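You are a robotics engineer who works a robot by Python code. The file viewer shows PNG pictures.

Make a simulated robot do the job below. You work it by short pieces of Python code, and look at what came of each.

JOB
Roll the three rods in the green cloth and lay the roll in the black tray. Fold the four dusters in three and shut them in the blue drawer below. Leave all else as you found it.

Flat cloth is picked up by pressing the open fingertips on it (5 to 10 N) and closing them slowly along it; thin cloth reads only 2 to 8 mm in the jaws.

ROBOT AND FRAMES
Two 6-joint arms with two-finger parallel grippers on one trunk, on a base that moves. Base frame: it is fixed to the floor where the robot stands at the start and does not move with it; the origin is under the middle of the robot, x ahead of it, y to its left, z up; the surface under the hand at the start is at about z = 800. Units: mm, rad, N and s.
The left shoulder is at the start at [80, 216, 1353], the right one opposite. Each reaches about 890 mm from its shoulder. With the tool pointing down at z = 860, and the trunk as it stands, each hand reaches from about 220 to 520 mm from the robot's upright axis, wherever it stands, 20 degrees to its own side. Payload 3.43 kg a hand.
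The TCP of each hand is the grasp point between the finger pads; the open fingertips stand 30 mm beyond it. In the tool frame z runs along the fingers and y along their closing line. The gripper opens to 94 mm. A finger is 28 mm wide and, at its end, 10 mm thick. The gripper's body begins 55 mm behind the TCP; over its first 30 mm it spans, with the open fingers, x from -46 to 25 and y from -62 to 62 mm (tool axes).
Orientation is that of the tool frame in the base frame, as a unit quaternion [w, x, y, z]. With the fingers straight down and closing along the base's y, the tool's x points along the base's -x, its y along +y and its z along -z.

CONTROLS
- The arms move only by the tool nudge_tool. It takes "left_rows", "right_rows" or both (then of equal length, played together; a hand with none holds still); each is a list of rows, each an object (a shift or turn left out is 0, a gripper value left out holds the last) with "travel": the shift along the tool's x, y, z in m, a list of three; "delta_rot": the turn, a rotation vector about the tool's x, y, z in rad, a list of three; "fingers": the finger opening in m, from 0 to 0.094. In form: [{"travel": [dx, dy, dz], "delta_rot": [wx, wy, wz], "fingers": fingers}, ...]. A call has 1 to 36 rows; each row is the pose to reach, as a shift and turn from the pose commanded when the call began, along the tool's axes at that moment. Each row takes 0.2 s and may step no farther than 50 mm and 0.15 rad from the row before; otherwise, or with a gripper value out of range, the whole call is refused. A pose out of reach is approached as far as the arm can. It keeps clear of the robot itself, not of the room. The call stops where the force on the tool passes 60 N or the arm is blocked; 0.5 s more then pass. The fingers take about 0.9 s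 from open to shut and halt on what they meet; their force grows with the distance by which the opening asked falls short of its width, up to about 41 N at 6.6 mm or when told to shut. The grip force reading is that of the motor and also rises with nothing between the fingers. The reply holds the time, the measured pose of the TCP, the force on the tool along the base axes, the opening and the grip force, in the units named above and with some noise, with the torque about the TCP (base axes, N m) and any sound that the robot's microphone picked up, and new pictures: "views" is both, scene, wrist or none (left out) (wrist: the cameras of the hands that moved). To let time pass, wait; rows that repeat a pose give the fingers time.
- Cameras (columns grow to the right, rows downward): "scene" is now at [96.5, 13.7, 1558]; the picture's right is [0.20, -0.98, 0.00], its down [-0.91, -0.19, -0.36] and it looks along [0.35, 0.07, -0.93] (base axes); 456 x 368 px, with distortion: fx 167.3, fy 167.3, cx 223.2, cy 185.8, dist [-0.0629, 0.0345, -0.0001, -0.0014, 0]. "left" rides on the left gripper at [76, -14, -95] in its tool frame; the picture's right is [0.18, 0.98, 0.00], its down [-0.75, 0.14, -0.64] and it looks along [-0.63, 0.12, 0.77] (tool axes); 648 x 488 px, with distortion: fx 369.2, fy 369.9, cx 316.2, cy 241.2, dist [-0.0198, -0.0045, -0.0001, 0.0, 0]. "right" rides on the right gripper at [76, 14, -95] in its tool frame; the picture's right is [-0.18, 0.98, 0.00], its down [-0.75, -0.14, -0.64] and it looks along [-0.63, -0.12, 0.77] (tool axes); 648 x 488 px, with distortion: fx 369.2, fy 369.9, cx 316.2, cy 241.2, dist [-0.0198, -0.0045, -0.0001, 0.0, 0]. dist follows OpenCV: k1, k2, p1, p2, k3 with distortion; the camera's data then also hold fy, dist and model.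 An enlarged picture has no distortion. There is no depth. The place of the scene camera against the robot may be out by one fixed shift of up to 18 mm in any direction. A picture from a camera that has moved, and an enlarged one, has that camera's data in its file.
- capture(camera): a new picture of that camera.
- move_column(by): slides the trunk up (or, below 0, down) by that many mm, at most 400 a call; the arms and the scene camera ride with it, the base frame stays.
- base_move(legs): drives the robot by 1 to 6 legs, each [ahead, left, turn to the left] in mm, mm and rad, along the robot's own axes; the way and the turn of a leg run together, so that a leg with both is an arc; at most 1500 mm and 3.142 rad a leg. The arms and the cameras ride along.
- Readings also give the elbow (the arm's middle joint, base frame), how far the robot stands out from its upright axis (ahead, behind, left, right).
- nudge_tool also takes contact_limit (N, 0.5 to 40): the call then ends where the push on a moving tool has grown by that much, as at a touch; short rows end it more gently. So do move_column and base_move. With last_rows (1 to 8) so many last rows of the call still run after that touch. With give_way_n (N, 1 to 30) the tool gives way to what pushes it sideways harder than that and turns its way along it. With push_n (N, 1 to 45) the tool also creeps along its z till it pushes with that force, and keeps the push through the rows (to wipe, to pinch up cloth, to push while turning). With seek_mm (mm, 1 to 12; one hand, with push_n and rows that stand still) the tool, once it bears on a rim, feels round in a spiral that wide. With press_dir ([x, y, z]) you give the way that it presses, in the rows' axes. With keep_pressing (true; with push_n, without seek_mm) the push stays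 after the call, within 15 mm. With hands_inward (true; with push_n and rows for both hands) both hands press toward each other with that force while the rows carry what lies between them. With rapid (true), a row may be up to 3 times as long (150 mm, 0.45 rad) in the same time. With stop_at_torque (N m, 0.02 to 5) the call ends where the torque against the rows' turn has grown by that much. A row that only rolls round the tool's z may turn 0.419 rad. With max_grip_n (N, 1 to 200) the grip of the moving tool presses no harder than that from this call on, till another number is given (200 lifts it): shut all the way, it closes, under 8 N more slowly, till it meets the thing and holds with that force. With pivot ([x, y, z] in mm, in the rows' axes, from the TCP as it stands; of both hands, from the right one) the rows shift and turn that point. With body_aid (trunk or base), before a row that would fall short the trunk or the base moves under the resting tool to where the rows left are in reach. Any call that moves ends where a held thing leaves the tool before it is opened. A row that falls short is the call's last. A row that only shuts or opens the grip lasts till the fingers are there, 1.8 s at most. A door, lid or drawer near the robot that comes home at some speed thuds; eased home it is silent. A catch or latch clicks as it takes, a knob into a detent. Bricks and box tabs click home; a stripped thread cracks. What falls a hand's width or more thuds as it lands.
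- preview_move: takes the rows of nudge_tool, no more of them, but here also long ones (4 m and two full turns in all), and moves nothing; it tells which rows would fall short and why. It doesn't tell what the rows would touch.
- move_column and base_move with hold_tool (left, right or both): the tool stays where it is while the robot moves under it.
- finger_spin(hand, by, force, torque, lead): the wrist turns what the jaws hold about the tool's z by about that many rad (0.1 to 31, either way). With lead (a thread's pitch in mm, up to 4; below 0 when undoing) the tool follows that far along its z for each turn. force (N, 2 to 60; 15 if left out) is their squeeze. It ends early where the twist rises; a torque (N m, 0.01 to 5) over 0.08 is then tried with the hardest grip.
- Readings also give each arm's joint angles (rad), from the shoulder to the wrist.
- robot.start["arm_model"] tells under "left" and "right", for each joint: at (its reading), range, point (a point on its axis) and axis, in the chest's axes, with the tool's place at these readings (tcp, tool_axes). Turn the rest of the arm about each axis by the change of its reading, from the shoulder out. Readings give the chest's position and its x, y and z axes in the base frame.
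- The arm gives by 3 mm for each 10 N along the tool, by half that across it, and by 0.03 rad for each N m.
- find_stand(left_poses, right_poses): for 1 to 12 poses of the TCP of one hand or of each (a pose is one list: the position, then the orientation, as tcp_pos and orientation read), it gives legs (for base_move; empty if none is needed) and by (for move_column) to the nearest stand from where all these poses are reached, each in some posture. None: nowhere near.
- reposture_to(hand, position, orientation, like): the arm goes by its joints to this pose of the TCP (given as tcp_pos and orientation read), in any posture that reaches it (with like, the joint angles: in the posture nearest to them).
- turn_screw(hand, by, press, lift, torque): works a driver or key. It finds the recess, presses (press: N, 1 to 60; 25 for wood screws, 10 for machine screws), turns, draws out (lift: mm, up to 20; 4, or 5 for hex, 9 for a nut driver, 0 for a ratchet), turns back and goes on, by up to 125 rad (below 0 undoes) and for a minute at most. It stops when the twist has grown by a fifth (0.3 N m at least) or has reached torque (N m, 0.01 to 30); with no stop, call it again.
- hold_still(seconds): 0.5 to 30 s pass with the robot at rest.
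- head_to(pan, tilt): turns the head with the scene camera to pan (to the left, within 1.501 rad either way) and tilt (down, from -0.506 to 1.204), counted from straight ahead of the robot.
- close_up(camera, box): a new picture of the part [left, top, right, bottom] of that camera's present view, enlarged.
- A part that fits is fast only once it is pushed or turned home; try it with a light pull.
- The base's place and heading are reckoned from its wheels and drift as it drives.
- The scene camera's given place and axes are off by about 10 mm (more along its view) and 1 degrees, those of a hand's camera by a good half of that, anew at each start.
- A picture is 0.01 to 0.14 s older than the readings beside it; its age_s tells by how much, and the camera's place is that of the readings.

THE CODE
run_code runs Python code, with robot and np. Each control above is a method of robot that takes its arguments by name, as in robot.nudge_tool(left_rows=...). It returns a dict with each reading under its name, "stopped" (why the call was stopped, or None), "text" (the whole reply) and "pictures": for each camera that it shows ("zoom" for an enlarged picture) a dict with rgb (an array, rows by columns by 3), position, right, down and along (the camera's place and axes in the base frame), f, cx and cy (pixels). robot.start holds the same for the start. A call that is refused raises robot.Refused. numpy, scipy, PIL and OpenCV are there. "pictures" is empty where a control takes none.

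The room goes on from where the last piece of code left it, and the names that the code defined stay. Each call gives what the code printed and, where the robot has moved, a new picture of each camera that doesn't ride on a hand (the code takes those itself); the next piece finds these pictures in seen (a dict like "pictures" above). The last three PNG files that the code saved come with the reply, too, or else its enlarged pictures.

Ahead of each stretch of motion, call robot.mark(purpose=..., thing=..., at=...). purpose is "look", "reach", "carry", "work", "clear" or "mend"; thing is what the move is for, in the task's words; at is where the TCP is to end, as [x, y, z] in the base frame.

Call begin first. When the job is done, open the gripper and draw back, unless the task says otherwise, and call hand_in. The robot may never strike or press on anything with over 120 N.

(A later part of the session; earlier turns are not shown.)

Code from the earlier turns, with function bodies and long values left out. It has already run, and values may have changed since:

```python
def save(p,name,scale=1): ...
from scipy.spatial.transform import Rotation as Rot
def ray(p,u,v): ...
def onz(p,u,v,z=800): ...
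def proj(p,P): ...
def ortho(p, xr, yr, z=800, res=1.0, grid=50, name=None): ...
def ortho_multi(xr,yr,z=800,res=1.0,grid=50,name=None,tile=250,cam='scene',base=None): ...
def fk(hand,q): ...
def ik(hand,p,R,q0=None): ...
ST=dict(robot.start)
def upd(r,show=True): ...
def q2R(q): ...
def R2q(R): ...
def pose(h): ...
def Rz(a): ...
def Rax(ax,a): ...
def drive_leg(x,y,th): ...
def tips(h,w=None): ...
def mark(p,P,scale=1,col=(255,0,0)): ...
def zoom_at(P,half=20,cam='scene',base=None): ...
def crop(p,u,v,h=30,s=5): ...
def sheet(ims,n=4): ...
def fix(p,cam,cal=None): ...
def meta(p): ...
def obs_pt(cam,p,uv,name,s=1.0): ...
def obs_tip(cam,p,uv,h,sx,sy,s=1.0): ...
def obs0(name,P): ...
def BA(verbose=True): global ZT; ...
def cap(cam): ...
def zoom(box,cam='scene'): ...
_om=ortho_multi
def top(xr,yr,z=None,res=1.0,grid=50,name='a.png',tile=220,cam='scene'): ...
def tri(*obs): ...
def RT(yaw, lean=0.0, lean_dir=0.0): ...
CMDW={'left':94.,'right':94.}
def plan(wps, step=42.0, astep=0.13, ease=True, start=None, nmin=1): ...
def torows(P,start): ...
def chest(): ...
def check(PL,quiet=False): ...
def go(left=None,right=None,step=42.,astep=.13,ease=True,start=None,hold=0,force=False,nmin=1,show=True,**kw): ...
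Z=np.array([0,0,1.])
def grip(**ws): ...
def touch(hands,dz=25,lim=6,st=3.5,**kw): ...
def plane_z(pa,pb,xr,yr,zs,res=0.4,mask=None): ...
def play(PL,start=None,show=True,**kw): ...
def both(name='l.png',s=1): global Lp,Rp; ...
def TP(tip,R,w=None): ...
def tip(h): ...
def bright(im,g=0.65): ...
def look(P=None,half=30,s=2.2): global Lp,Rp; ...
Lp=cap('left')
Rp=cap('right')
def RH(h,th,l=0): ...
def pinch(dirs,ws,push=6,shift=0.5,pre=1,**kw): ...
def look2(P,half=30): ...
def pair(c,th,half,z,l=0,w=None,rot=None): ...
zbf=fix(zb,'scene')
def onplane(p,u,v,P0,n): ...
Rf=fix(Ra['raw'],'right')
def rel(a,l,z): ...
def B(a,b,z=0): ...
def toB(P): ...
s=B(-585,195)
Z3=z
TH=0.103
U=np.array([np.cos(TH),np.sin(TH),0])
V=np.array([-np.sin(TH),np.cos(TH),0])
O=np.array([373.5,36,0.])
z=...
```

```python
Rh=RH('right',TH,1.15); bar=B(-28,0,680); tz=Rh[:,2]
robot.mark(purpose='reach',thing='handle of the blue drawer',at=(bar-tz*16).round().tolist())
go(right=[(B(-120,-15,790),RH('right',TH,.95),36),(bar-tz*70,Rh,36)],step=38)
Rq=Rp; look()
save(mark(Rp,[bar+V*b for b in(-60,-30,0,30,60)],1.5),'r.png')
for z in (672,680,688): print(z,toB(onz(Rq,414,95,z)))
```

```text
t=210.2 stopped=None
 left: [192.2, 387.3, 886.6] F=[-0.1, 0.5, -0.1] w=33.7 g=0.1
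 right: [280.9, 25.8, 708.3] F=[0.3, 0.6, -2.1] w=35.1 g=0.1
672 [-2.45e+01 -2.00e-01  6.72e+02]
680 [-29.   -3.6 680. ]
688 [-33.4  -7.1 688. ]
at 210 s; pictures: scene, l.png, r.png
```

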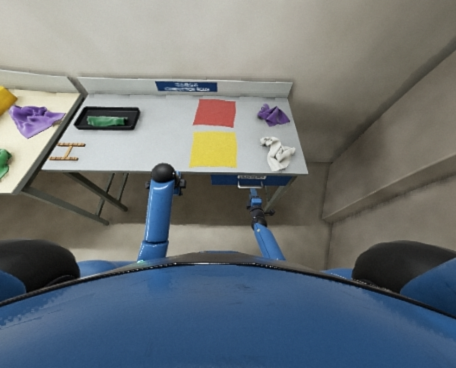

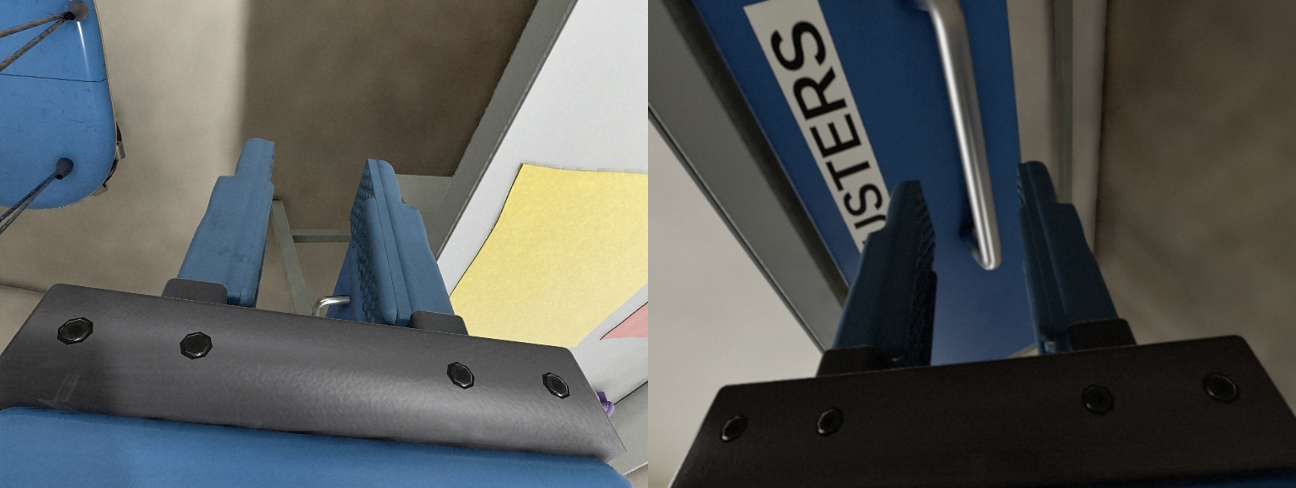

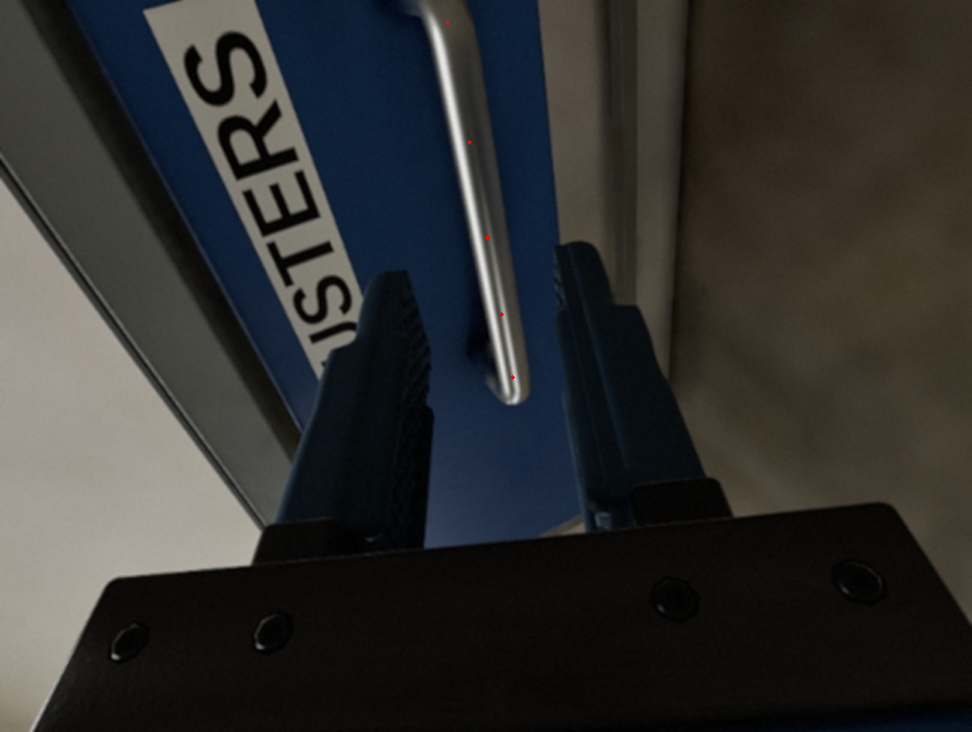

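```python
go(right=[(bar-tz*13,Rh,32)],step=22)
grip(right=0)
robot.mark(purpose='work',thing='blue drawer',at=(bar-tz*13-U*215).round().tolist())
p,R=pose('right')
ds=[3,9,20,38,60,85,110,135,160,182,200,211,215]
PL={'right':[(p-U*d,R,0) for d in ds]}; print(check(PL))
r=play(PL,give_way_n=10)
print(toB(pose('right')[0]))
look(B(-120,0,680),half=60)
```

```text
t=211.3 stopped=None
 left: [192.4, 387.3, 886.5] F=[0.2, 0.4, 0.0] w=33.7 g=0.1
 right: [335.0, 32.9, 685.7] F=[-1.4, -0.2, -2.2] w=32.1 g=0.1
t=212.5 stopped=None
 left: [192.4, 387.3, 886.6] F=[0.2, 0.5, 0.0] w=33.7 g=0.1
 right: [333.1, 32.6, 684.3] F=[-2.7, 0.5, -2.2] w=11.7 g=41.1
True
t=215.4 stopped=None
 left: [193.5, 386.6, 886.0] F=[-0.4, 0.4, -0.8] w=33.7 g=0.0
 right: [125.2, 10.4, 684.6] F=[11.4, -7.9, -2.8] w=11.7 g=41.0
[-2.496e+02  1.000e-01  6.846e+02]
at 215 s; pictures: scene, l.png, a.png
```

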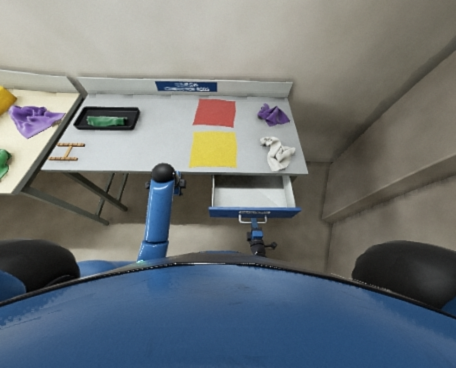

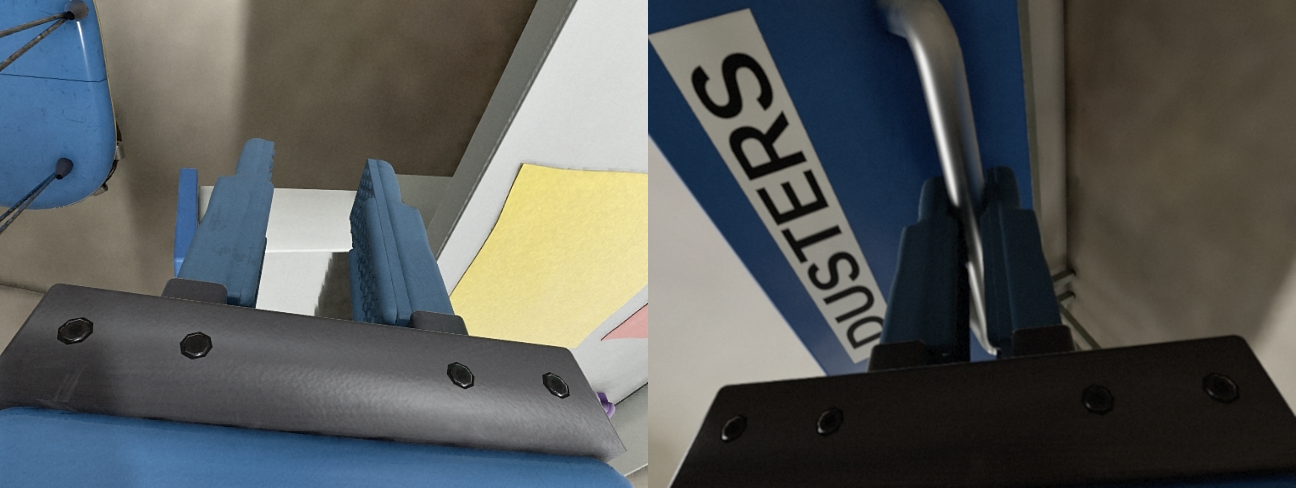

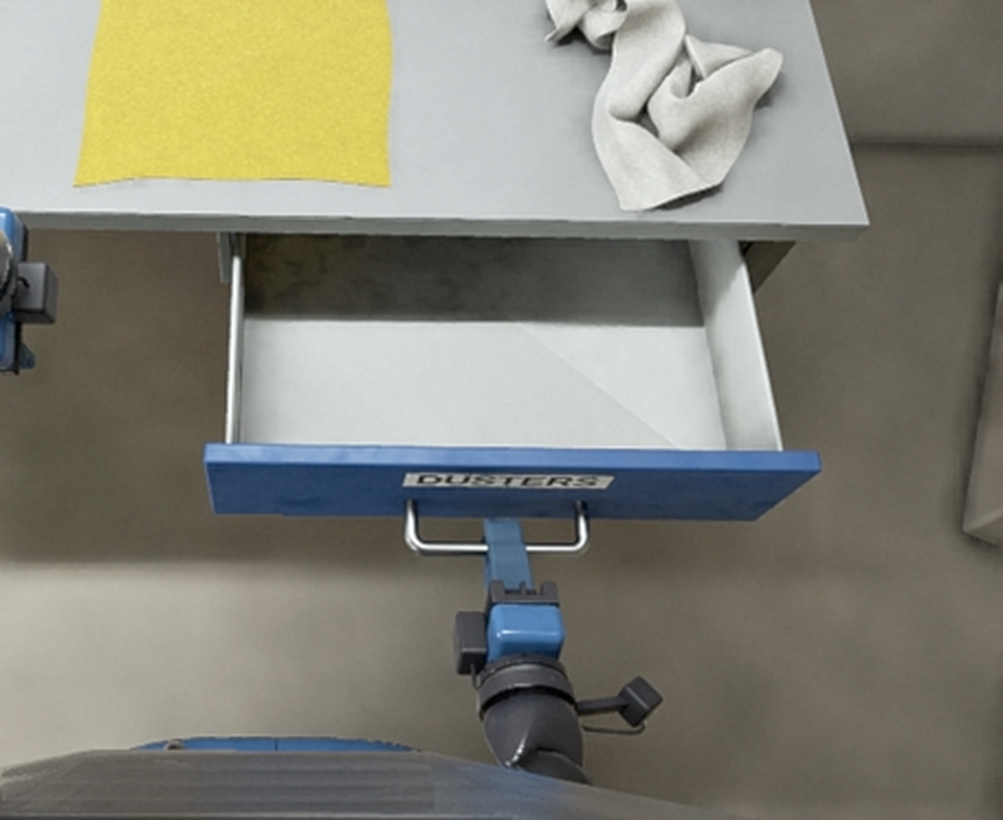

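```python
zz=zoom_at(B(-120,0,680),60)
for n,(u,v) in dict(TL=(205,462),TR=(822,471),BL=(214,513),BR=(755,520)).items(): print(n,toB(onplane(zz,u/2.2,v/2.2,B(-199,0,0),U)))
print('panel corner L',[(toB(P),e) for P,e in [tri((zz,205/2.2,462/2.2),(Lp,181,169))]],[(toB(P),e) for P,e in [tri((zz,206/2.2,444/2.2),(Lp,197,169))]])
for z in (730,740,750,760): print('rim',z,toB(onz(zz,778/2.2,449/2.2,z)),toB(onz(zz,231/2.2,443/2.2,z)),toB(onz(Lp,300,190,z)))
for z in (600,610,620,630,640): print('floor',z,toB(onz(zz,725/2.2,448/2.2,z)),toB(onz(zz,242/2.2,440/2.2,z)))
Rb=np.r_[ST['robot x, y, heading'][:2],0]
for u,v in[(77,11),(64,166),(104,80),(113,130),(120,150)]: print('base',(toB(onz(Lp,u,v,280))-toB(Rb)).round())
# front-left brace: points on it from two earlier/now views
print([ (toB(onplane(Lp,u,v,Rb+V*l,V))-toB(Rb)).round() for (u,v) in[(0,225)] for l in(60,100,140)])
print([ (toB(onplane(Lp,u,v,Rb+V*l,V))-toB(Rb)).round() for (u,v) in[(0,52)] for l in(60,100,140)])
```

```text
TL [-199.   240.3  763.8]
TR [-199.  -230.9  762.3]
BL [-199.   240.7  630.6]
BR [-199.  -230.   630.8]
panel corner L [(array([-181.2,  253.4,  677.2]), [13.3, 13.3])] [(array([-166.5,  253.5,  677.1]), [14.5, 14.5])]
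rim 730 [-169.8 -215.7  730. ] [-171.1  223.   730. ] [-98.5 278.8 730. ]
rim 740 [-173.5 -211.   740. ] [-174.7  222.5  740. ] [-101.7  285.4  740. ]
rim 750 [-177.2 -206.3  750. ] [-178.4  221.9  750. ] [-105.  292.  750.]
rim 760 [-180.9 -201.5  760. ] [-182.1  221.4  760. ] [-108.2  298.6  760. ]
floor 600 [-121.7 -227.9  600. ] [-120.4  220.1  600. ]
floor 610 [-125.4 -223.7  610. ] [-124.1  219.6  610. ]
floor 620 [-129.1 -219.5  620. ] [-127.8  219.2  620. ]
floor 630 [-132.8 -215.3  630. ] [-131.5  218.8  630. ]
floor 640 [-136.5 -211.1  640. ] [-135.2  218.3  640. ]
base [235. 106. 280.]
base [ 165. -162.  280.]
base [258.   7. 280.]
base [260. -82. 280.]
base [ 266. -122.  280.]
[array([272.,  60., 731.]), array([300., 100., 780.]), array([327., 140., 830.])]
[array([151.,  60., 359.]), array([203., 100., 484.]), array([255., 140., 608.])]
at 215 s; pictures: 508_zoom.png
```

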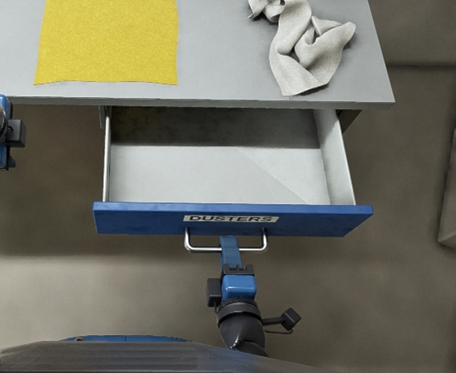

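```python
def inrobot(p,xyh):
    x,y,t=xyh; q=meta(p); Ri=Rz(-t)
    q['position']=Ri@(np.array(p['position'])-[x,y,0])
    for k in('right','down','along'): q[k]=Ri@np.array(p[k])
    return q
A1=inrobot(Rf,(21.2,616.2,.089)); A2=inrobot(Lp,ST['robot x, y, heading'])
print('anchor FR',tri((A1,433,20),(A2,64,166)))
def lineplane(p,a,b):
    o,d1=ray(p,*a); o,d2=ray(p,*b); n=np.cross(d1,d2); return n,n@o
for e1 in[(648,88),(648,142)]:
    for e2 in[(0,216),(0,232)]:
        n1,c1=lineplane(A1,(440,24),e1); n2,c2=lineplane(A2,(58,174),e2)
        print(e1,e2,[np.linalg.solve([n1,n2,[0,0,1]],[c1,c2,z]).round() for z in(300,630,760,1000)])
save(bright(Lp['rgb'][0:300,0:200]),'a.png',3)
```

```text
anchor FR (array([ 159.71098795, -161.7647838 ,  281.4379015 ]), [5.0, 5.0])
(648, 88) (0, 216) [array([ 163., -164.,  300.]), array([  49., -150.,  630.]), array([   4., -144.,  760.]), array([ -79., -134., 1000.])]
(648, 88) (0, 232) [array([ 162., -163.,  300.]), array([  85., -166.,  630.]), array([  55., -167.,  760.]), array([  -2., -168., 1000.])]
(648, 142) (0, 216) [array([ 161., -166.,  300.]), array([  77., -127.,  630.]), array([  45., -112.,  760.]), array([ -16.,  -83., 1000.])]
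(648, 142) (0, 232) [array([ 160., -165.,  300.]), array([ 105., -145.,  630.]), array([  83., -137.,  760.]), array([  42., -122., 1000.])]
at 215 s; pictures: a.png
```

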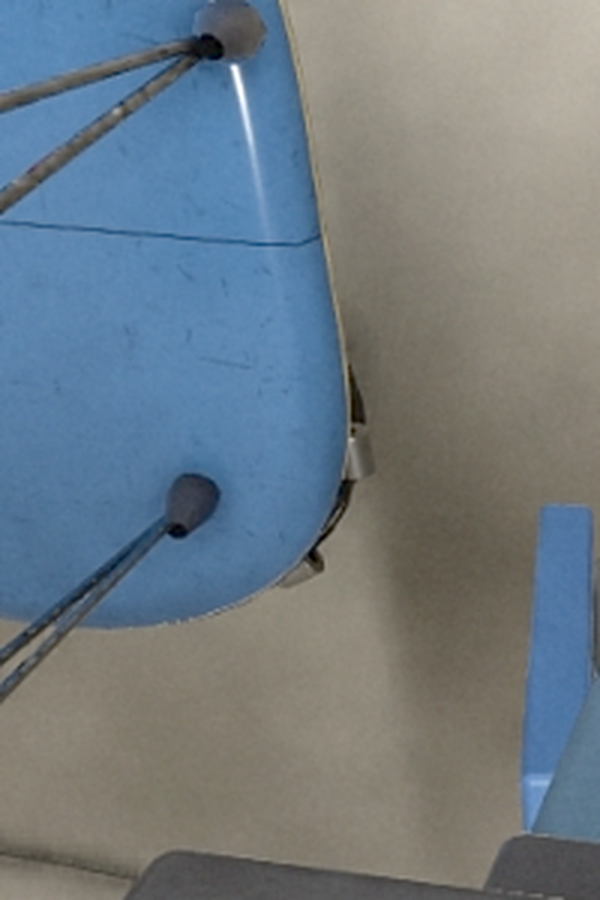

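```python
def asif(P,R,sa,sb):
    x,y,t=ST['robot x, y, heading']; S=B(sa,sb); Rr=Rz(t-TH)
    P2=Rr@(np.array(P)-S)+[x,y,0]; return list(P2)+R2q(Rr@R)
RY=RT(TH)
for sa,sb in[(-360,140),(-360,100),(-360,60)]:
    for nm,Ls,Rs in[('drawer',[(B(-75,113,675),RY),(B(-75,145,680),RY),(B(-75,113,860),RY)],[(B(-75,-93,675),RY),(B(-75,-125,680),RY),(B(-75,-93,860),RY)]),
                    ('far',[(B(281,320,831),RH('left',TH,-.04))],[(B(281,125,830),RH('right',TH,-.04))])]:
        r=robot.find_stand(left_poses=[asif(p,R,sa,sb) for p,R in Ls],right_poses=[asif(p,R,sa,sb) for p,R in Rs])
        print(sa,sb,nm,r['text'][:200].replace('\n',' | ') if r else None)
```

```text
-360 140 drawer legs: [[0.0, -75.0, 0.0]] | by: 0.0
-360 140 far legs: [[150.0, 75.0, 0.0]] | by: 0.0
-360 100 drawer legs: [] | by: 0.0
-360 100 far legs: [[150.0, 75.0, 0.0]] | by: 0.0
-360 60 drawer legs: [] | by: 0.0
-360 60 far legs: [[150.0, 150.0, 0.0]] | by: 0.0
at 215 s; pictures: scene
```

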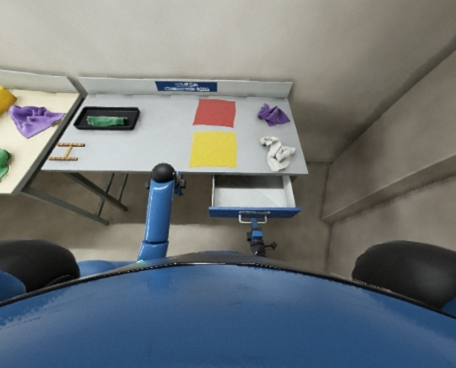

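```python
def prev(Ls,Rs,sa=None,sb=None):
    kw={}
    for h,S in(('left',Ls),('right',Rs)):
        if not S: continue
        P=[]
        for p,R in S:
            if sa is not None: a=asif(p,R,sa,sb); p,R=np.array(a[:3]),q2R(a[3:])
            P.append((p,R,40))
        kw[h+'_rows']=torows(P,pose(h))
    return robot.preview_move(**kw)['text'].replace('\n',' | ')[:420]
for sa,sb in[(-360,160),(-360,140),(-360,120),(-345,120)]:
    print(sa,sb,'drawer',prev([(B(-75,113,840),RY),(B(-75,113,675),RY),(B(-75,145,680),RY)],[(B(-75,-93,840),RY),(B(-75,-93,675),RY),(B(-75,-125,680),RY)],sa,sb))
    print(sa,sb,'far',prev([(B(150,320,850),RH('left',TH)),(B(281,320,831),RH('left',TH,-.04))],[(B(150,125,850),RH('right',TH)),(B(281,125,830),RH('right',TH,-.04))],sa,sb))
```

```text
-360 160 drawer every row is in reach
-360 160 far every row is in reach
-360 140 drawer every row is in reach
-360 140 far every row is in reach
-360 120 drawer every row is in reach
-360 120 far every row is in reach
-345 120 drawer every row is in reach
-345 120 far every row is in reach
at 215 s; pictures: scene
```

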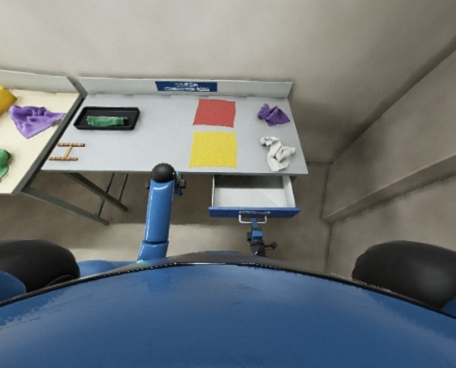

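```python
robot.mark(purpose='clear',thing='handle of the blue drawer',at=rel(398,-5,870).round().tolist())
grip(right=34)
p,R=pose('right')
go(right=[(p-tz*42,Rh,34),(rel(295,-150,790),RH('right',TH,.7),32),(rel(340,-60,865),RH('right',TH,.25),32),(rel(395,-5,872),RH('right',TH,.06),32)],
   left=[(rel(436,189,886),RH('left',TH,.24),32),(rel(425,190,882),RH('left',TH,.2),32),(rel(408,190,877),RH('left',TH,.12),32),(rel(395,190,872),RH('left',TH,.06),32)],step=40)
robot.mark(purpose='reach',thing='yellow duster',at=B(38,320,832).round().tolist())
s=B(-358,130)
r=upd(robot.base_move(legs=[drive_leg(s[0],s[1],TH)])); print(ST['robot x, y, heading'],toB(np.r_[ST['robot x, y, heading'][:2],0]))
def topB(ar,br,z=802,res=0.6,grid=20,name='a.png',p=None,tile=200):
    # top view in the bench's axes (up = into the bench, left = left)
    def inB(p):
        q=dict(p); Ri=Rz(-TH); q['position']=Ri@(np.array(p['position'])-O)
        for k in('right','down','along'): q[k]=Ri@np.array(p[k])
        return q
    if p is not None: return ortho(inB(p),ar,br,z=z,res=res,grid=grid,name=name)
    global zoom
    z0=zoom; zoom=lambda box,cam='scene': inB(z0(box,cam))
    try: return _om(ar,br,z=z,res=res,grid=grid,name=name,tile=tile,base=inB(cap('scene')))
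    finally: zoom=z0
def handsB(ar,bl,br,z=802,res=.35,name='b.png'):
    save(bright(np.hstack([topB(ar,bl,z,res,10,None,Lp),topB(ar,br,z,res,10,None,Rp)]),.8),name)
look(); handsB((-30,130),(230,410),(40,220))
topB((-220,640),(-320,480),res=.9,grid=50);
```

```text
t=217.4 stopped=None
 left: [192.4, 387.4, 886.4] F=[-0.4, -0.4, -1.3] w=33.7 g=0.0
 right: [125.7, 10.6, 684.5] F=[-0.7, -0.8, -2.8] w=33.7 g=0.0
t=220.2 stopped=None
 left: [144.0, 387.8, 872.5] F=[-0.6, 0.3, -1.1] w=33.7 g=0.1
 right: [161.5, 193.7, 874.5] F=[-1.0, 1.6, -1.7] w=33.7 g=0.1
t=222.8 stopped=None
 left: [379.7, 356.4, 872.7] F=[-0.7, 0.7, -0.6] w=33.7 g=0.1
 right: [395.8, 161.8, 874.1] F=[-0.5, 1.5, -0.9] w=33.7 g=0.0
[11.0, 127.8, 0.103] [-351.1  128.6    0. ]
at 223 s; pictures: scene, l.png, b.png, a.png
```

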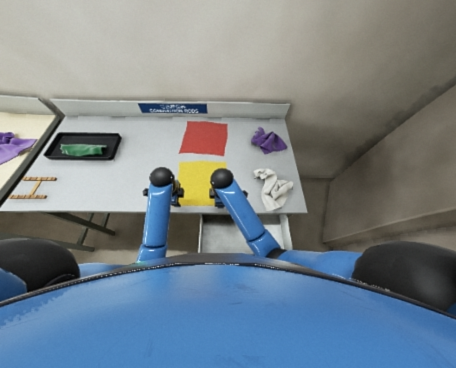

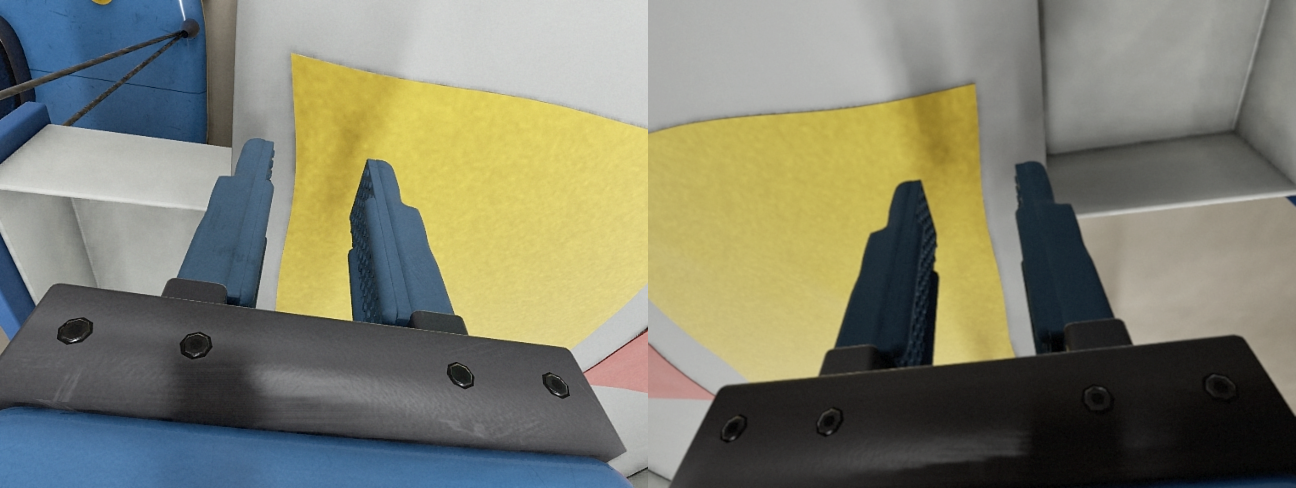

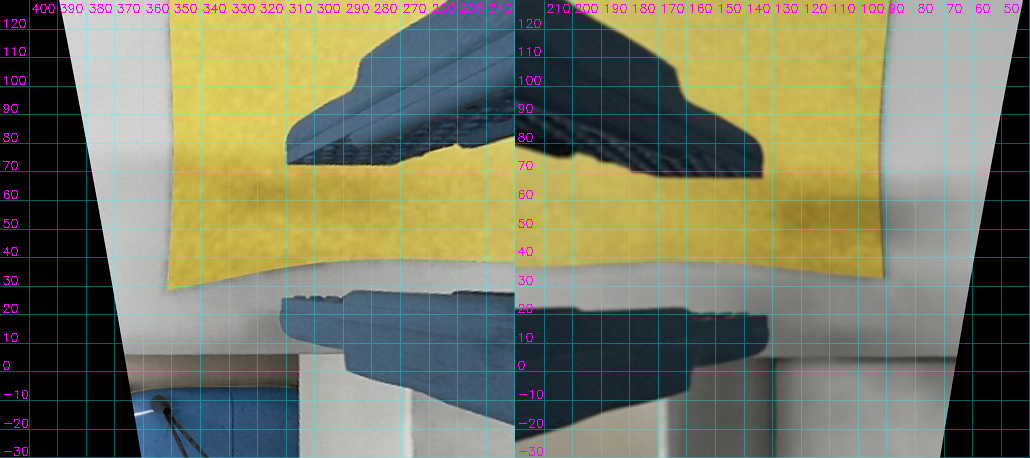

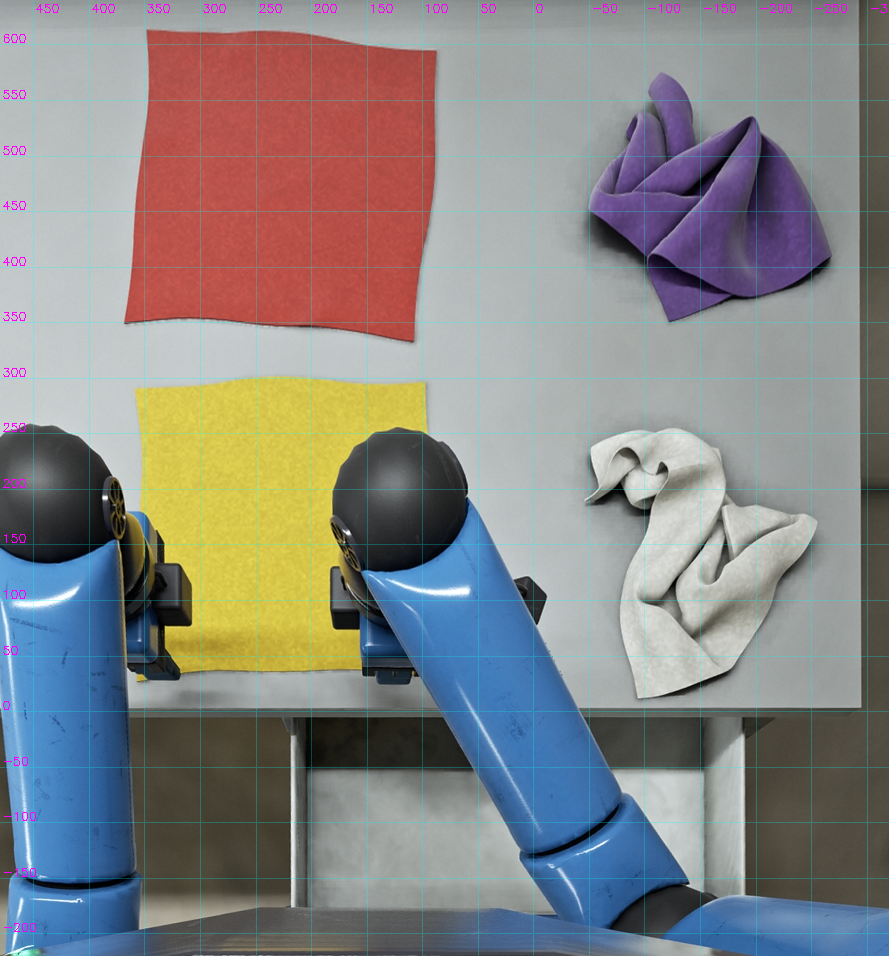

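```python
ZC={'left':831.3,'right':830.3}
def edge_down(pts,d,w0=32,depth=24,tilt=.04,th=None,dz=0,via=None,step=14):
    # pts: edge points per hand; d: unit vector from the edge into the cloth
    th=TH if th is None else th; sgn=np.sign(d@np.array([np.cos(th),np.sin(th),0])); W={}
    for h,e in pts.items():
        c=np.array(e)*[1,1,0]+d*(depth-w0/2); R=RH(h,th,tilt*sgn)
        W[h]=(via[h] if via else [])+[TP(c+Z*(ZC[h]-30+dz),R,w0)]
    return go(**W,step=step)
def edge_pinch(dirs,push=4,ws=(26,20,14)):
    w0={h:CMDW[h] for h in dirs}; PL={}
    for h,d in dirs.items():
        p,R=pose(h); PL[h]=[(p+d*(w0[h]-w)*.5,R,w) for w in [w0[h]]+list(ws)]
    play(PL,show=False,**({'push_n':push} if push else {}))
    st={h:pose(h) for h in dirs}
    PL={h:[(st[h][0]+d*5+Z*.5,st[h][1],0)]*4 for h,d in dirs.items()}
    return play(PL)
robot.mark(purpose='reach',thing='yellow duster',at=B(43,321,831).round().tolist())
edge_down(dict(left=B(35,321),right=B(36,122)),U)
robot.mark(purpose='work',thing='yellow duster',at=B(57,321,831).round().tolist())
edge_pinch(dict(left=U,right=U))
look()
```

```text
t=224.5 stopped=None
 left: [383.8, 358.9, 831.8] F=[0.2, -0.2, 3.1] w=30.9 g=0.5
 right: [405.1, 161.5, 830.7] F=[-2.5, 2.0, 3.1] w=33.7 g=0.1
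t=227.3 stopped=None
 left: [397.6, 360.1, 832.4] F=[-0.9, 0.0, 2.6] w=0.0 g=31.3
 right: [418.7, 163.1, 831.4] F=[-2.4, 0.9, 2.5] w=1.5 g=41.3
at 227 s; pictures: scene, l.png
```

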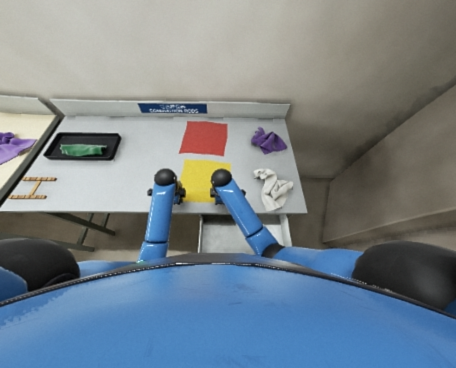

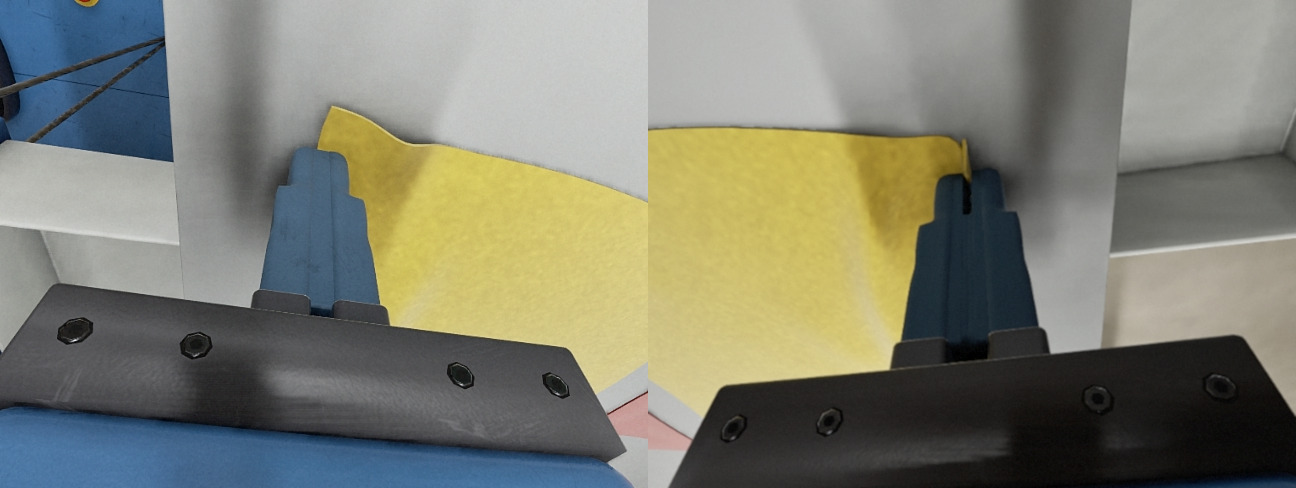

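```python
robot.mark(purpose='mend',thing='yellow duster',at=B(55,321,831).round().tolist())
p,R=pose('left')
go(left=[(p+Z*6,R,0),(p+Z*12,RH('left',TH,.02),34)],step=5,hold=2)
look(); handsB((-10,150),(230,410),(40,220))
```

```text
t=228.6 stopped=None
 left: [397.5, 360.5, 843.0] F=[-1.1, -0.4, -1.0] w=34.0 g=0.0
 right: [418.7, 163.1, 831.4] F=[-2.6, 0.7, 2.3] w=1.5 g=40.9
at 229 s; pictures: scene, l.png, b.png
```

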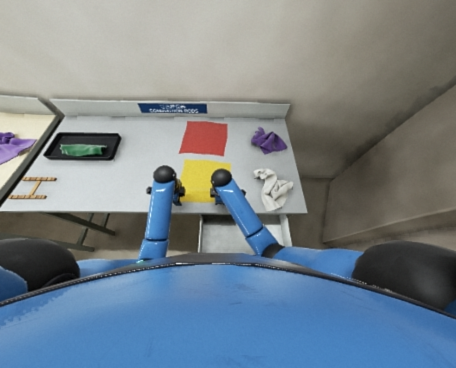

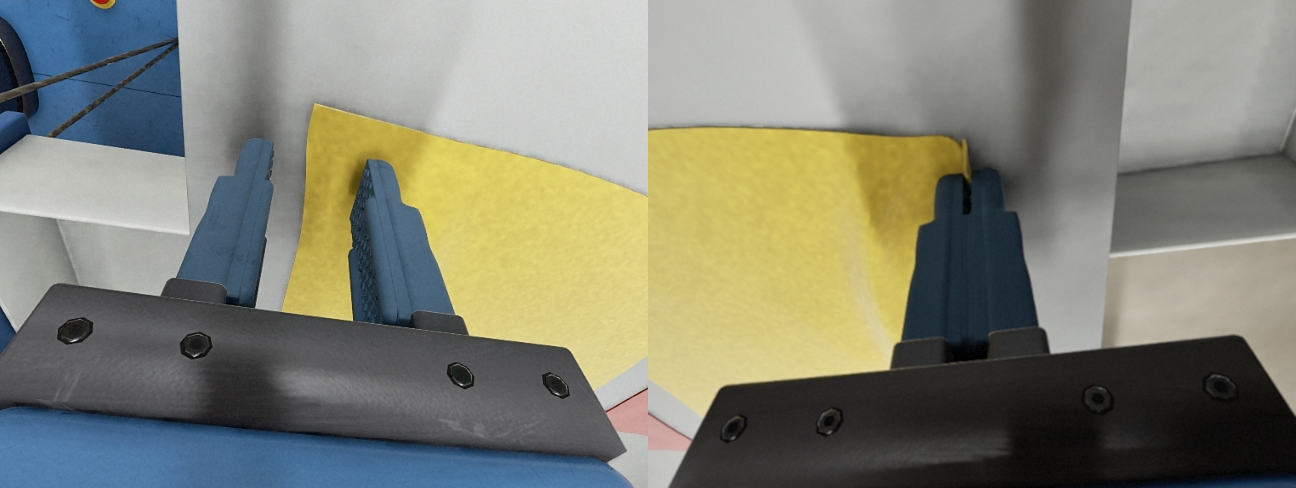

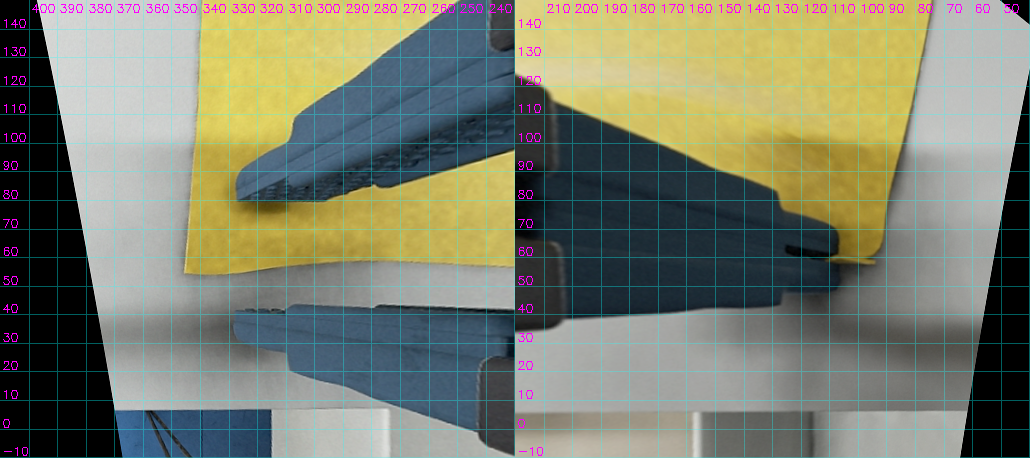

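```python
def edge_pinch(dirs,push=6,ws=(26,20,14,0,0,0,0)):
    w0={h:CMDW[h] for h in dirs}; PL={}
    for h,d in dirs.items():
        p,R=pose(h); PL[h]=[(p+d*(w0[h]-max(w,3))*.5,R,w) for w in [w0[h]]+list(ws)]
    r=play(PL,push_n=push)
    bad=[h for h in dirs if ST[h+'_grasp_force']<8 and ST[h+'_grip_width']>3]
    if bad:
        print('halted early:',bad)
        upd(robot.nudge_tool(**{h+'_rows':[dict(fingers=.013),dict(fingers=0)] for h in bad}))
    return r
edge_down(dict(left=B(55.5,316)),U,tilt=.022,depth=24)
edge_pinch(dict(left=U))
look()
topB((-20,400),(20,420),res=.5);
```

```text
t=229.4 stopped=None
 left: [403.8, 356.8, 832.1] F=[-0.5, 1.0, 2.4] w=31.0 g=0.1
 right: [418.7, 163.1, 831.4] F=[-2.4, 0.7, 2.4] w=1.5 g=40.8
t=231.2 stopped=None
 left: [417.9, 357.9, 832.3] F=[-1.9, -0.1, 8.1] w=0.0 g=32.1
 right: [418.5, 163.0, 831.4] F=[-1.9, 0.5, 1.4] w=1.5 g=41.0
at 231 s; pictures: scene, l.png, a.png
```

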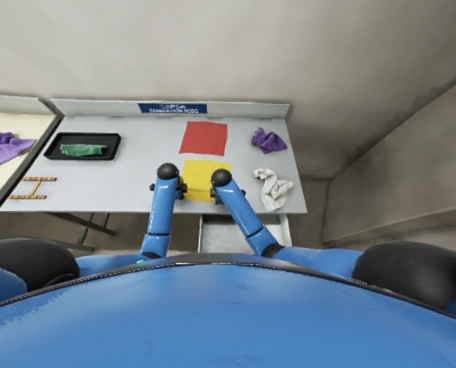

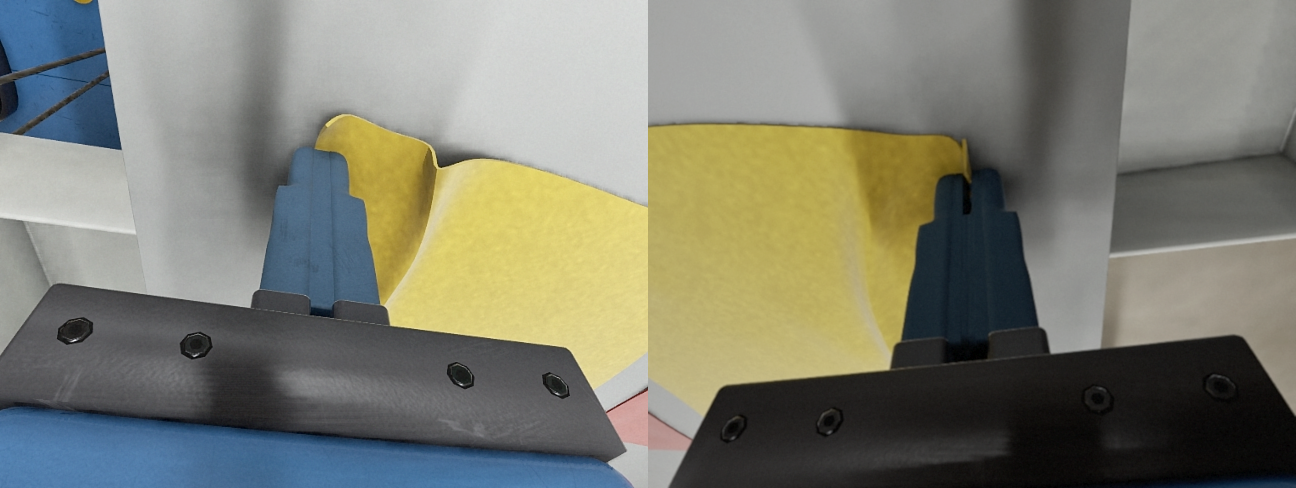

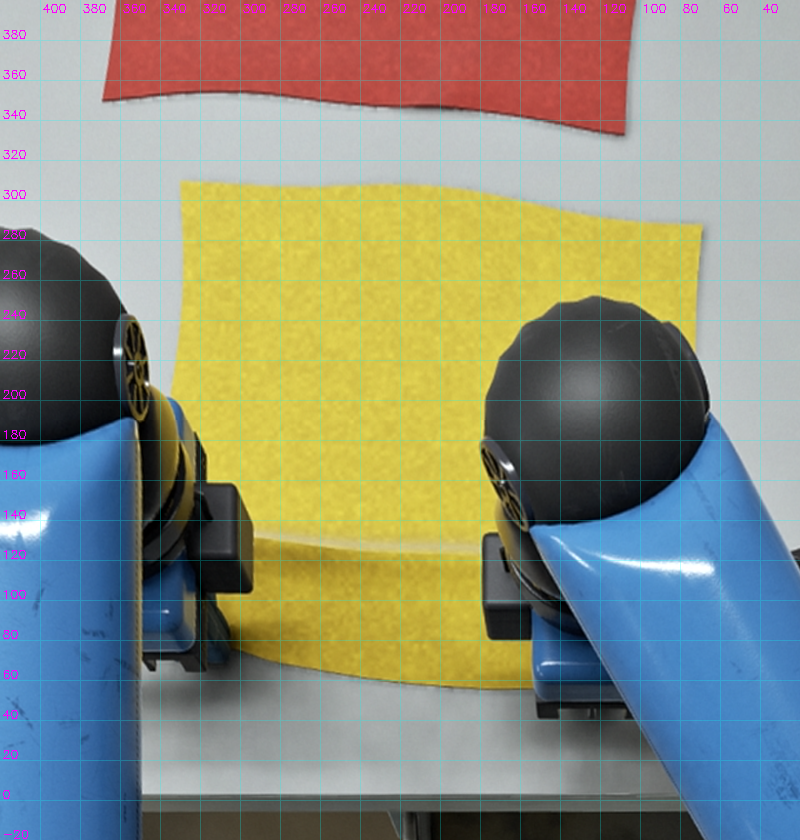

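```python
a=zoom([250,90,450,240],'left'); save(bright(a['rgb'],.8),'c.png',1.5)
print(Rot.from_matrix(pose('left')[1]@RH('left',TH).T).as_rotvec().round(3),Rot.from_matrix(pose('right')[1]@RH('right',TH).T).as_rotvec().round(3))
p,R=pose('left')
go(left=[(p+Z*7,R,0),(p+Z*16,RH('left',TH,.01),44)],step=6,hold=2)
look(); handsB((10,170),(230,410),(40,220))
```

```text
[ 0.007 -0.022 -0.001] [ 0.005 -0.037 -0.001]
t=232.5 stopped=None
 left: [417.3, 358.1, 845.8] F=[-0.1, 0.6, -2.3] w=43.3 g=0.1
 right: [418.7, 163.0, 831.4] F=[-2.9, 0.5, 2.6] w=1.5 g=40.7
at 233 s; pictures: scene, c.png, l.png, b.png
```

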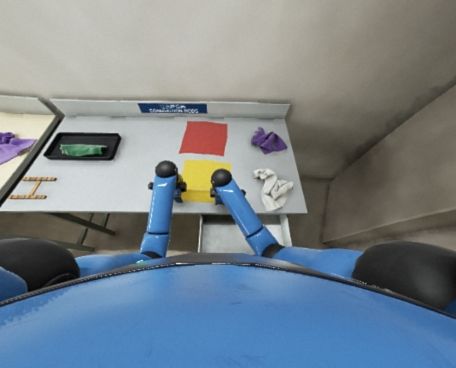

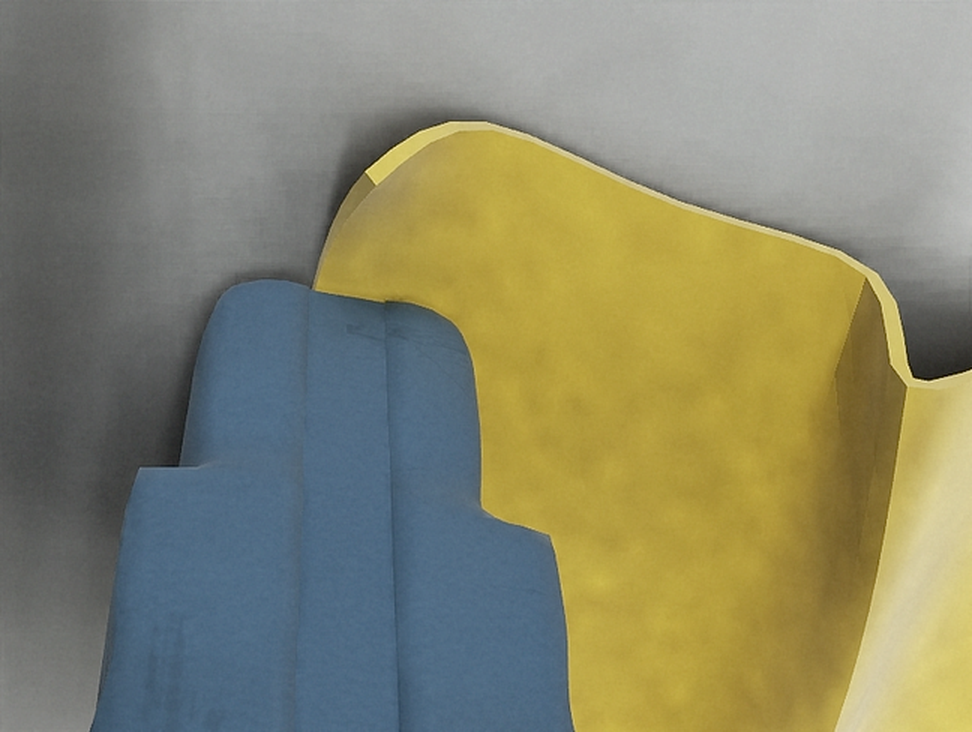

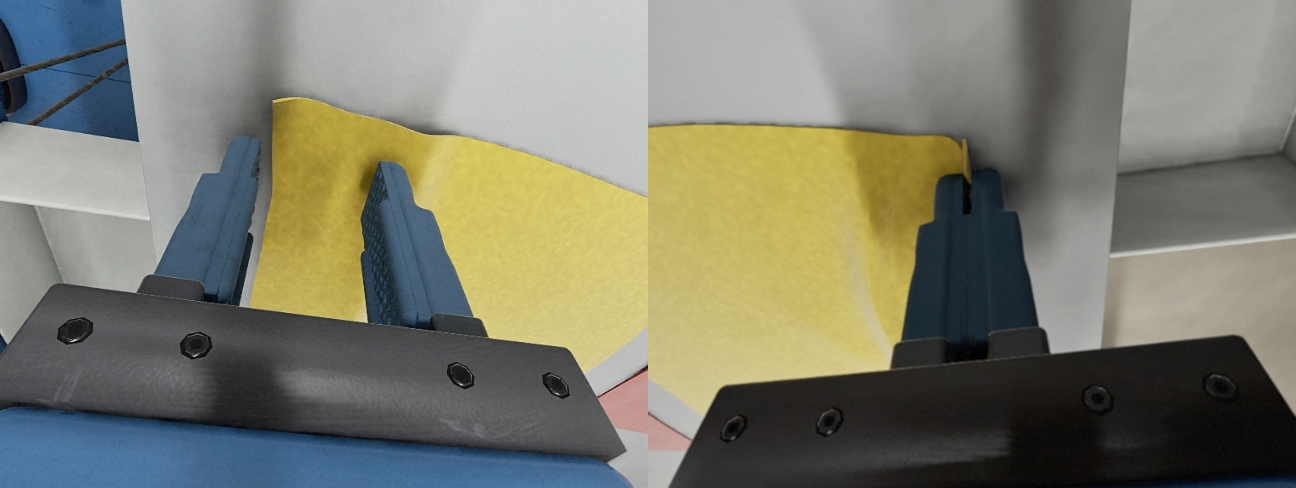

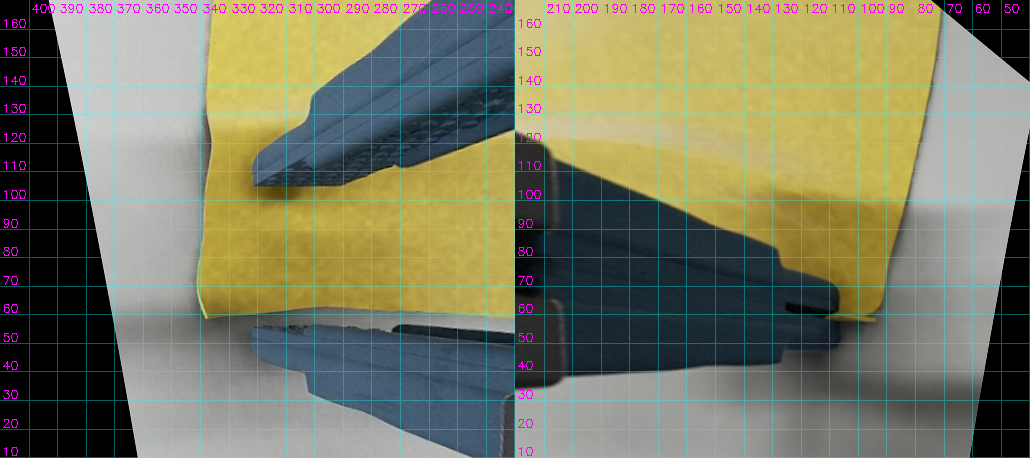

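```python
def edge_pinch(dirs,push=6,ws=None,shift=.5):
    w0={h:CMDW[h] for h in dirs}; PL={}
    if ws is None: ws=list(np.linspace(max(w0.values()),14,6)[1:])+[0]*4
    for h,d in dirs.items():
        p,R=pose(h); PL[h]=[(p+d*(w0[h]-max(w,3))*shift,R,w) for w in [w0[h]]*2+list(ws)]
    r=play(PL,push_n=push)
    bad=[h for h in dirs if ST[h+'_grasp_force']<8 and ST[h+'_grip_width']>3]
    if bad:
        print('halted early:',bad)
        upd(robot.nudge_tool(**{h+'_rows':[dict(fingers=.013),dict(fingers=0)] for h in bad}))
    return r
edge_down(dict(left=B(61,312)),U,w0=42,tilt=.005,depth=33)
edge_pinch(dict(left=U),push=7,shift=0)
look()
a=zoom([230,80,430,230],'left'); b=zoom([230,100,430,250],'right')
save(bright(np.hstack([a['rgb'][:480],b['rgb'][:480]]),.8),'b.png')
topB((-20,400),(20,420),res=.5);
```

```text
t=233.6 stopped=None
 left: [414.7, 353.9, 832.4] F=[0.0, 1.0, 2.3] w=43.3 g=0.1
 right: [418.6, 163.0, 831.4] F=[-2.4, 0.4, 2.8] w=1.5 g=41.0
t=241.3 stopped=None
 left: [414.6, 353.6, 832.2] F=[-0.9, 0.4, 7.4] w=3.3 g=4.9
 right: [418.5, 163.0, 831.4] F=[-2.0, 1.0, 2.2] w=1.5 g=41.0
halted early: ['left']
t=243.9 stopped=None
 left: [414.1, 353.8, 832.7] F=[0.0, -0.3, 0.4] w=2.5 g=40.7
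 right: [418.7, 163.0, 831.4] F=[-2.8, 0.6, 2.5] w=1.5 g=40.6
at 244 s; pictures: scene, l.png, b.png, a.png
```

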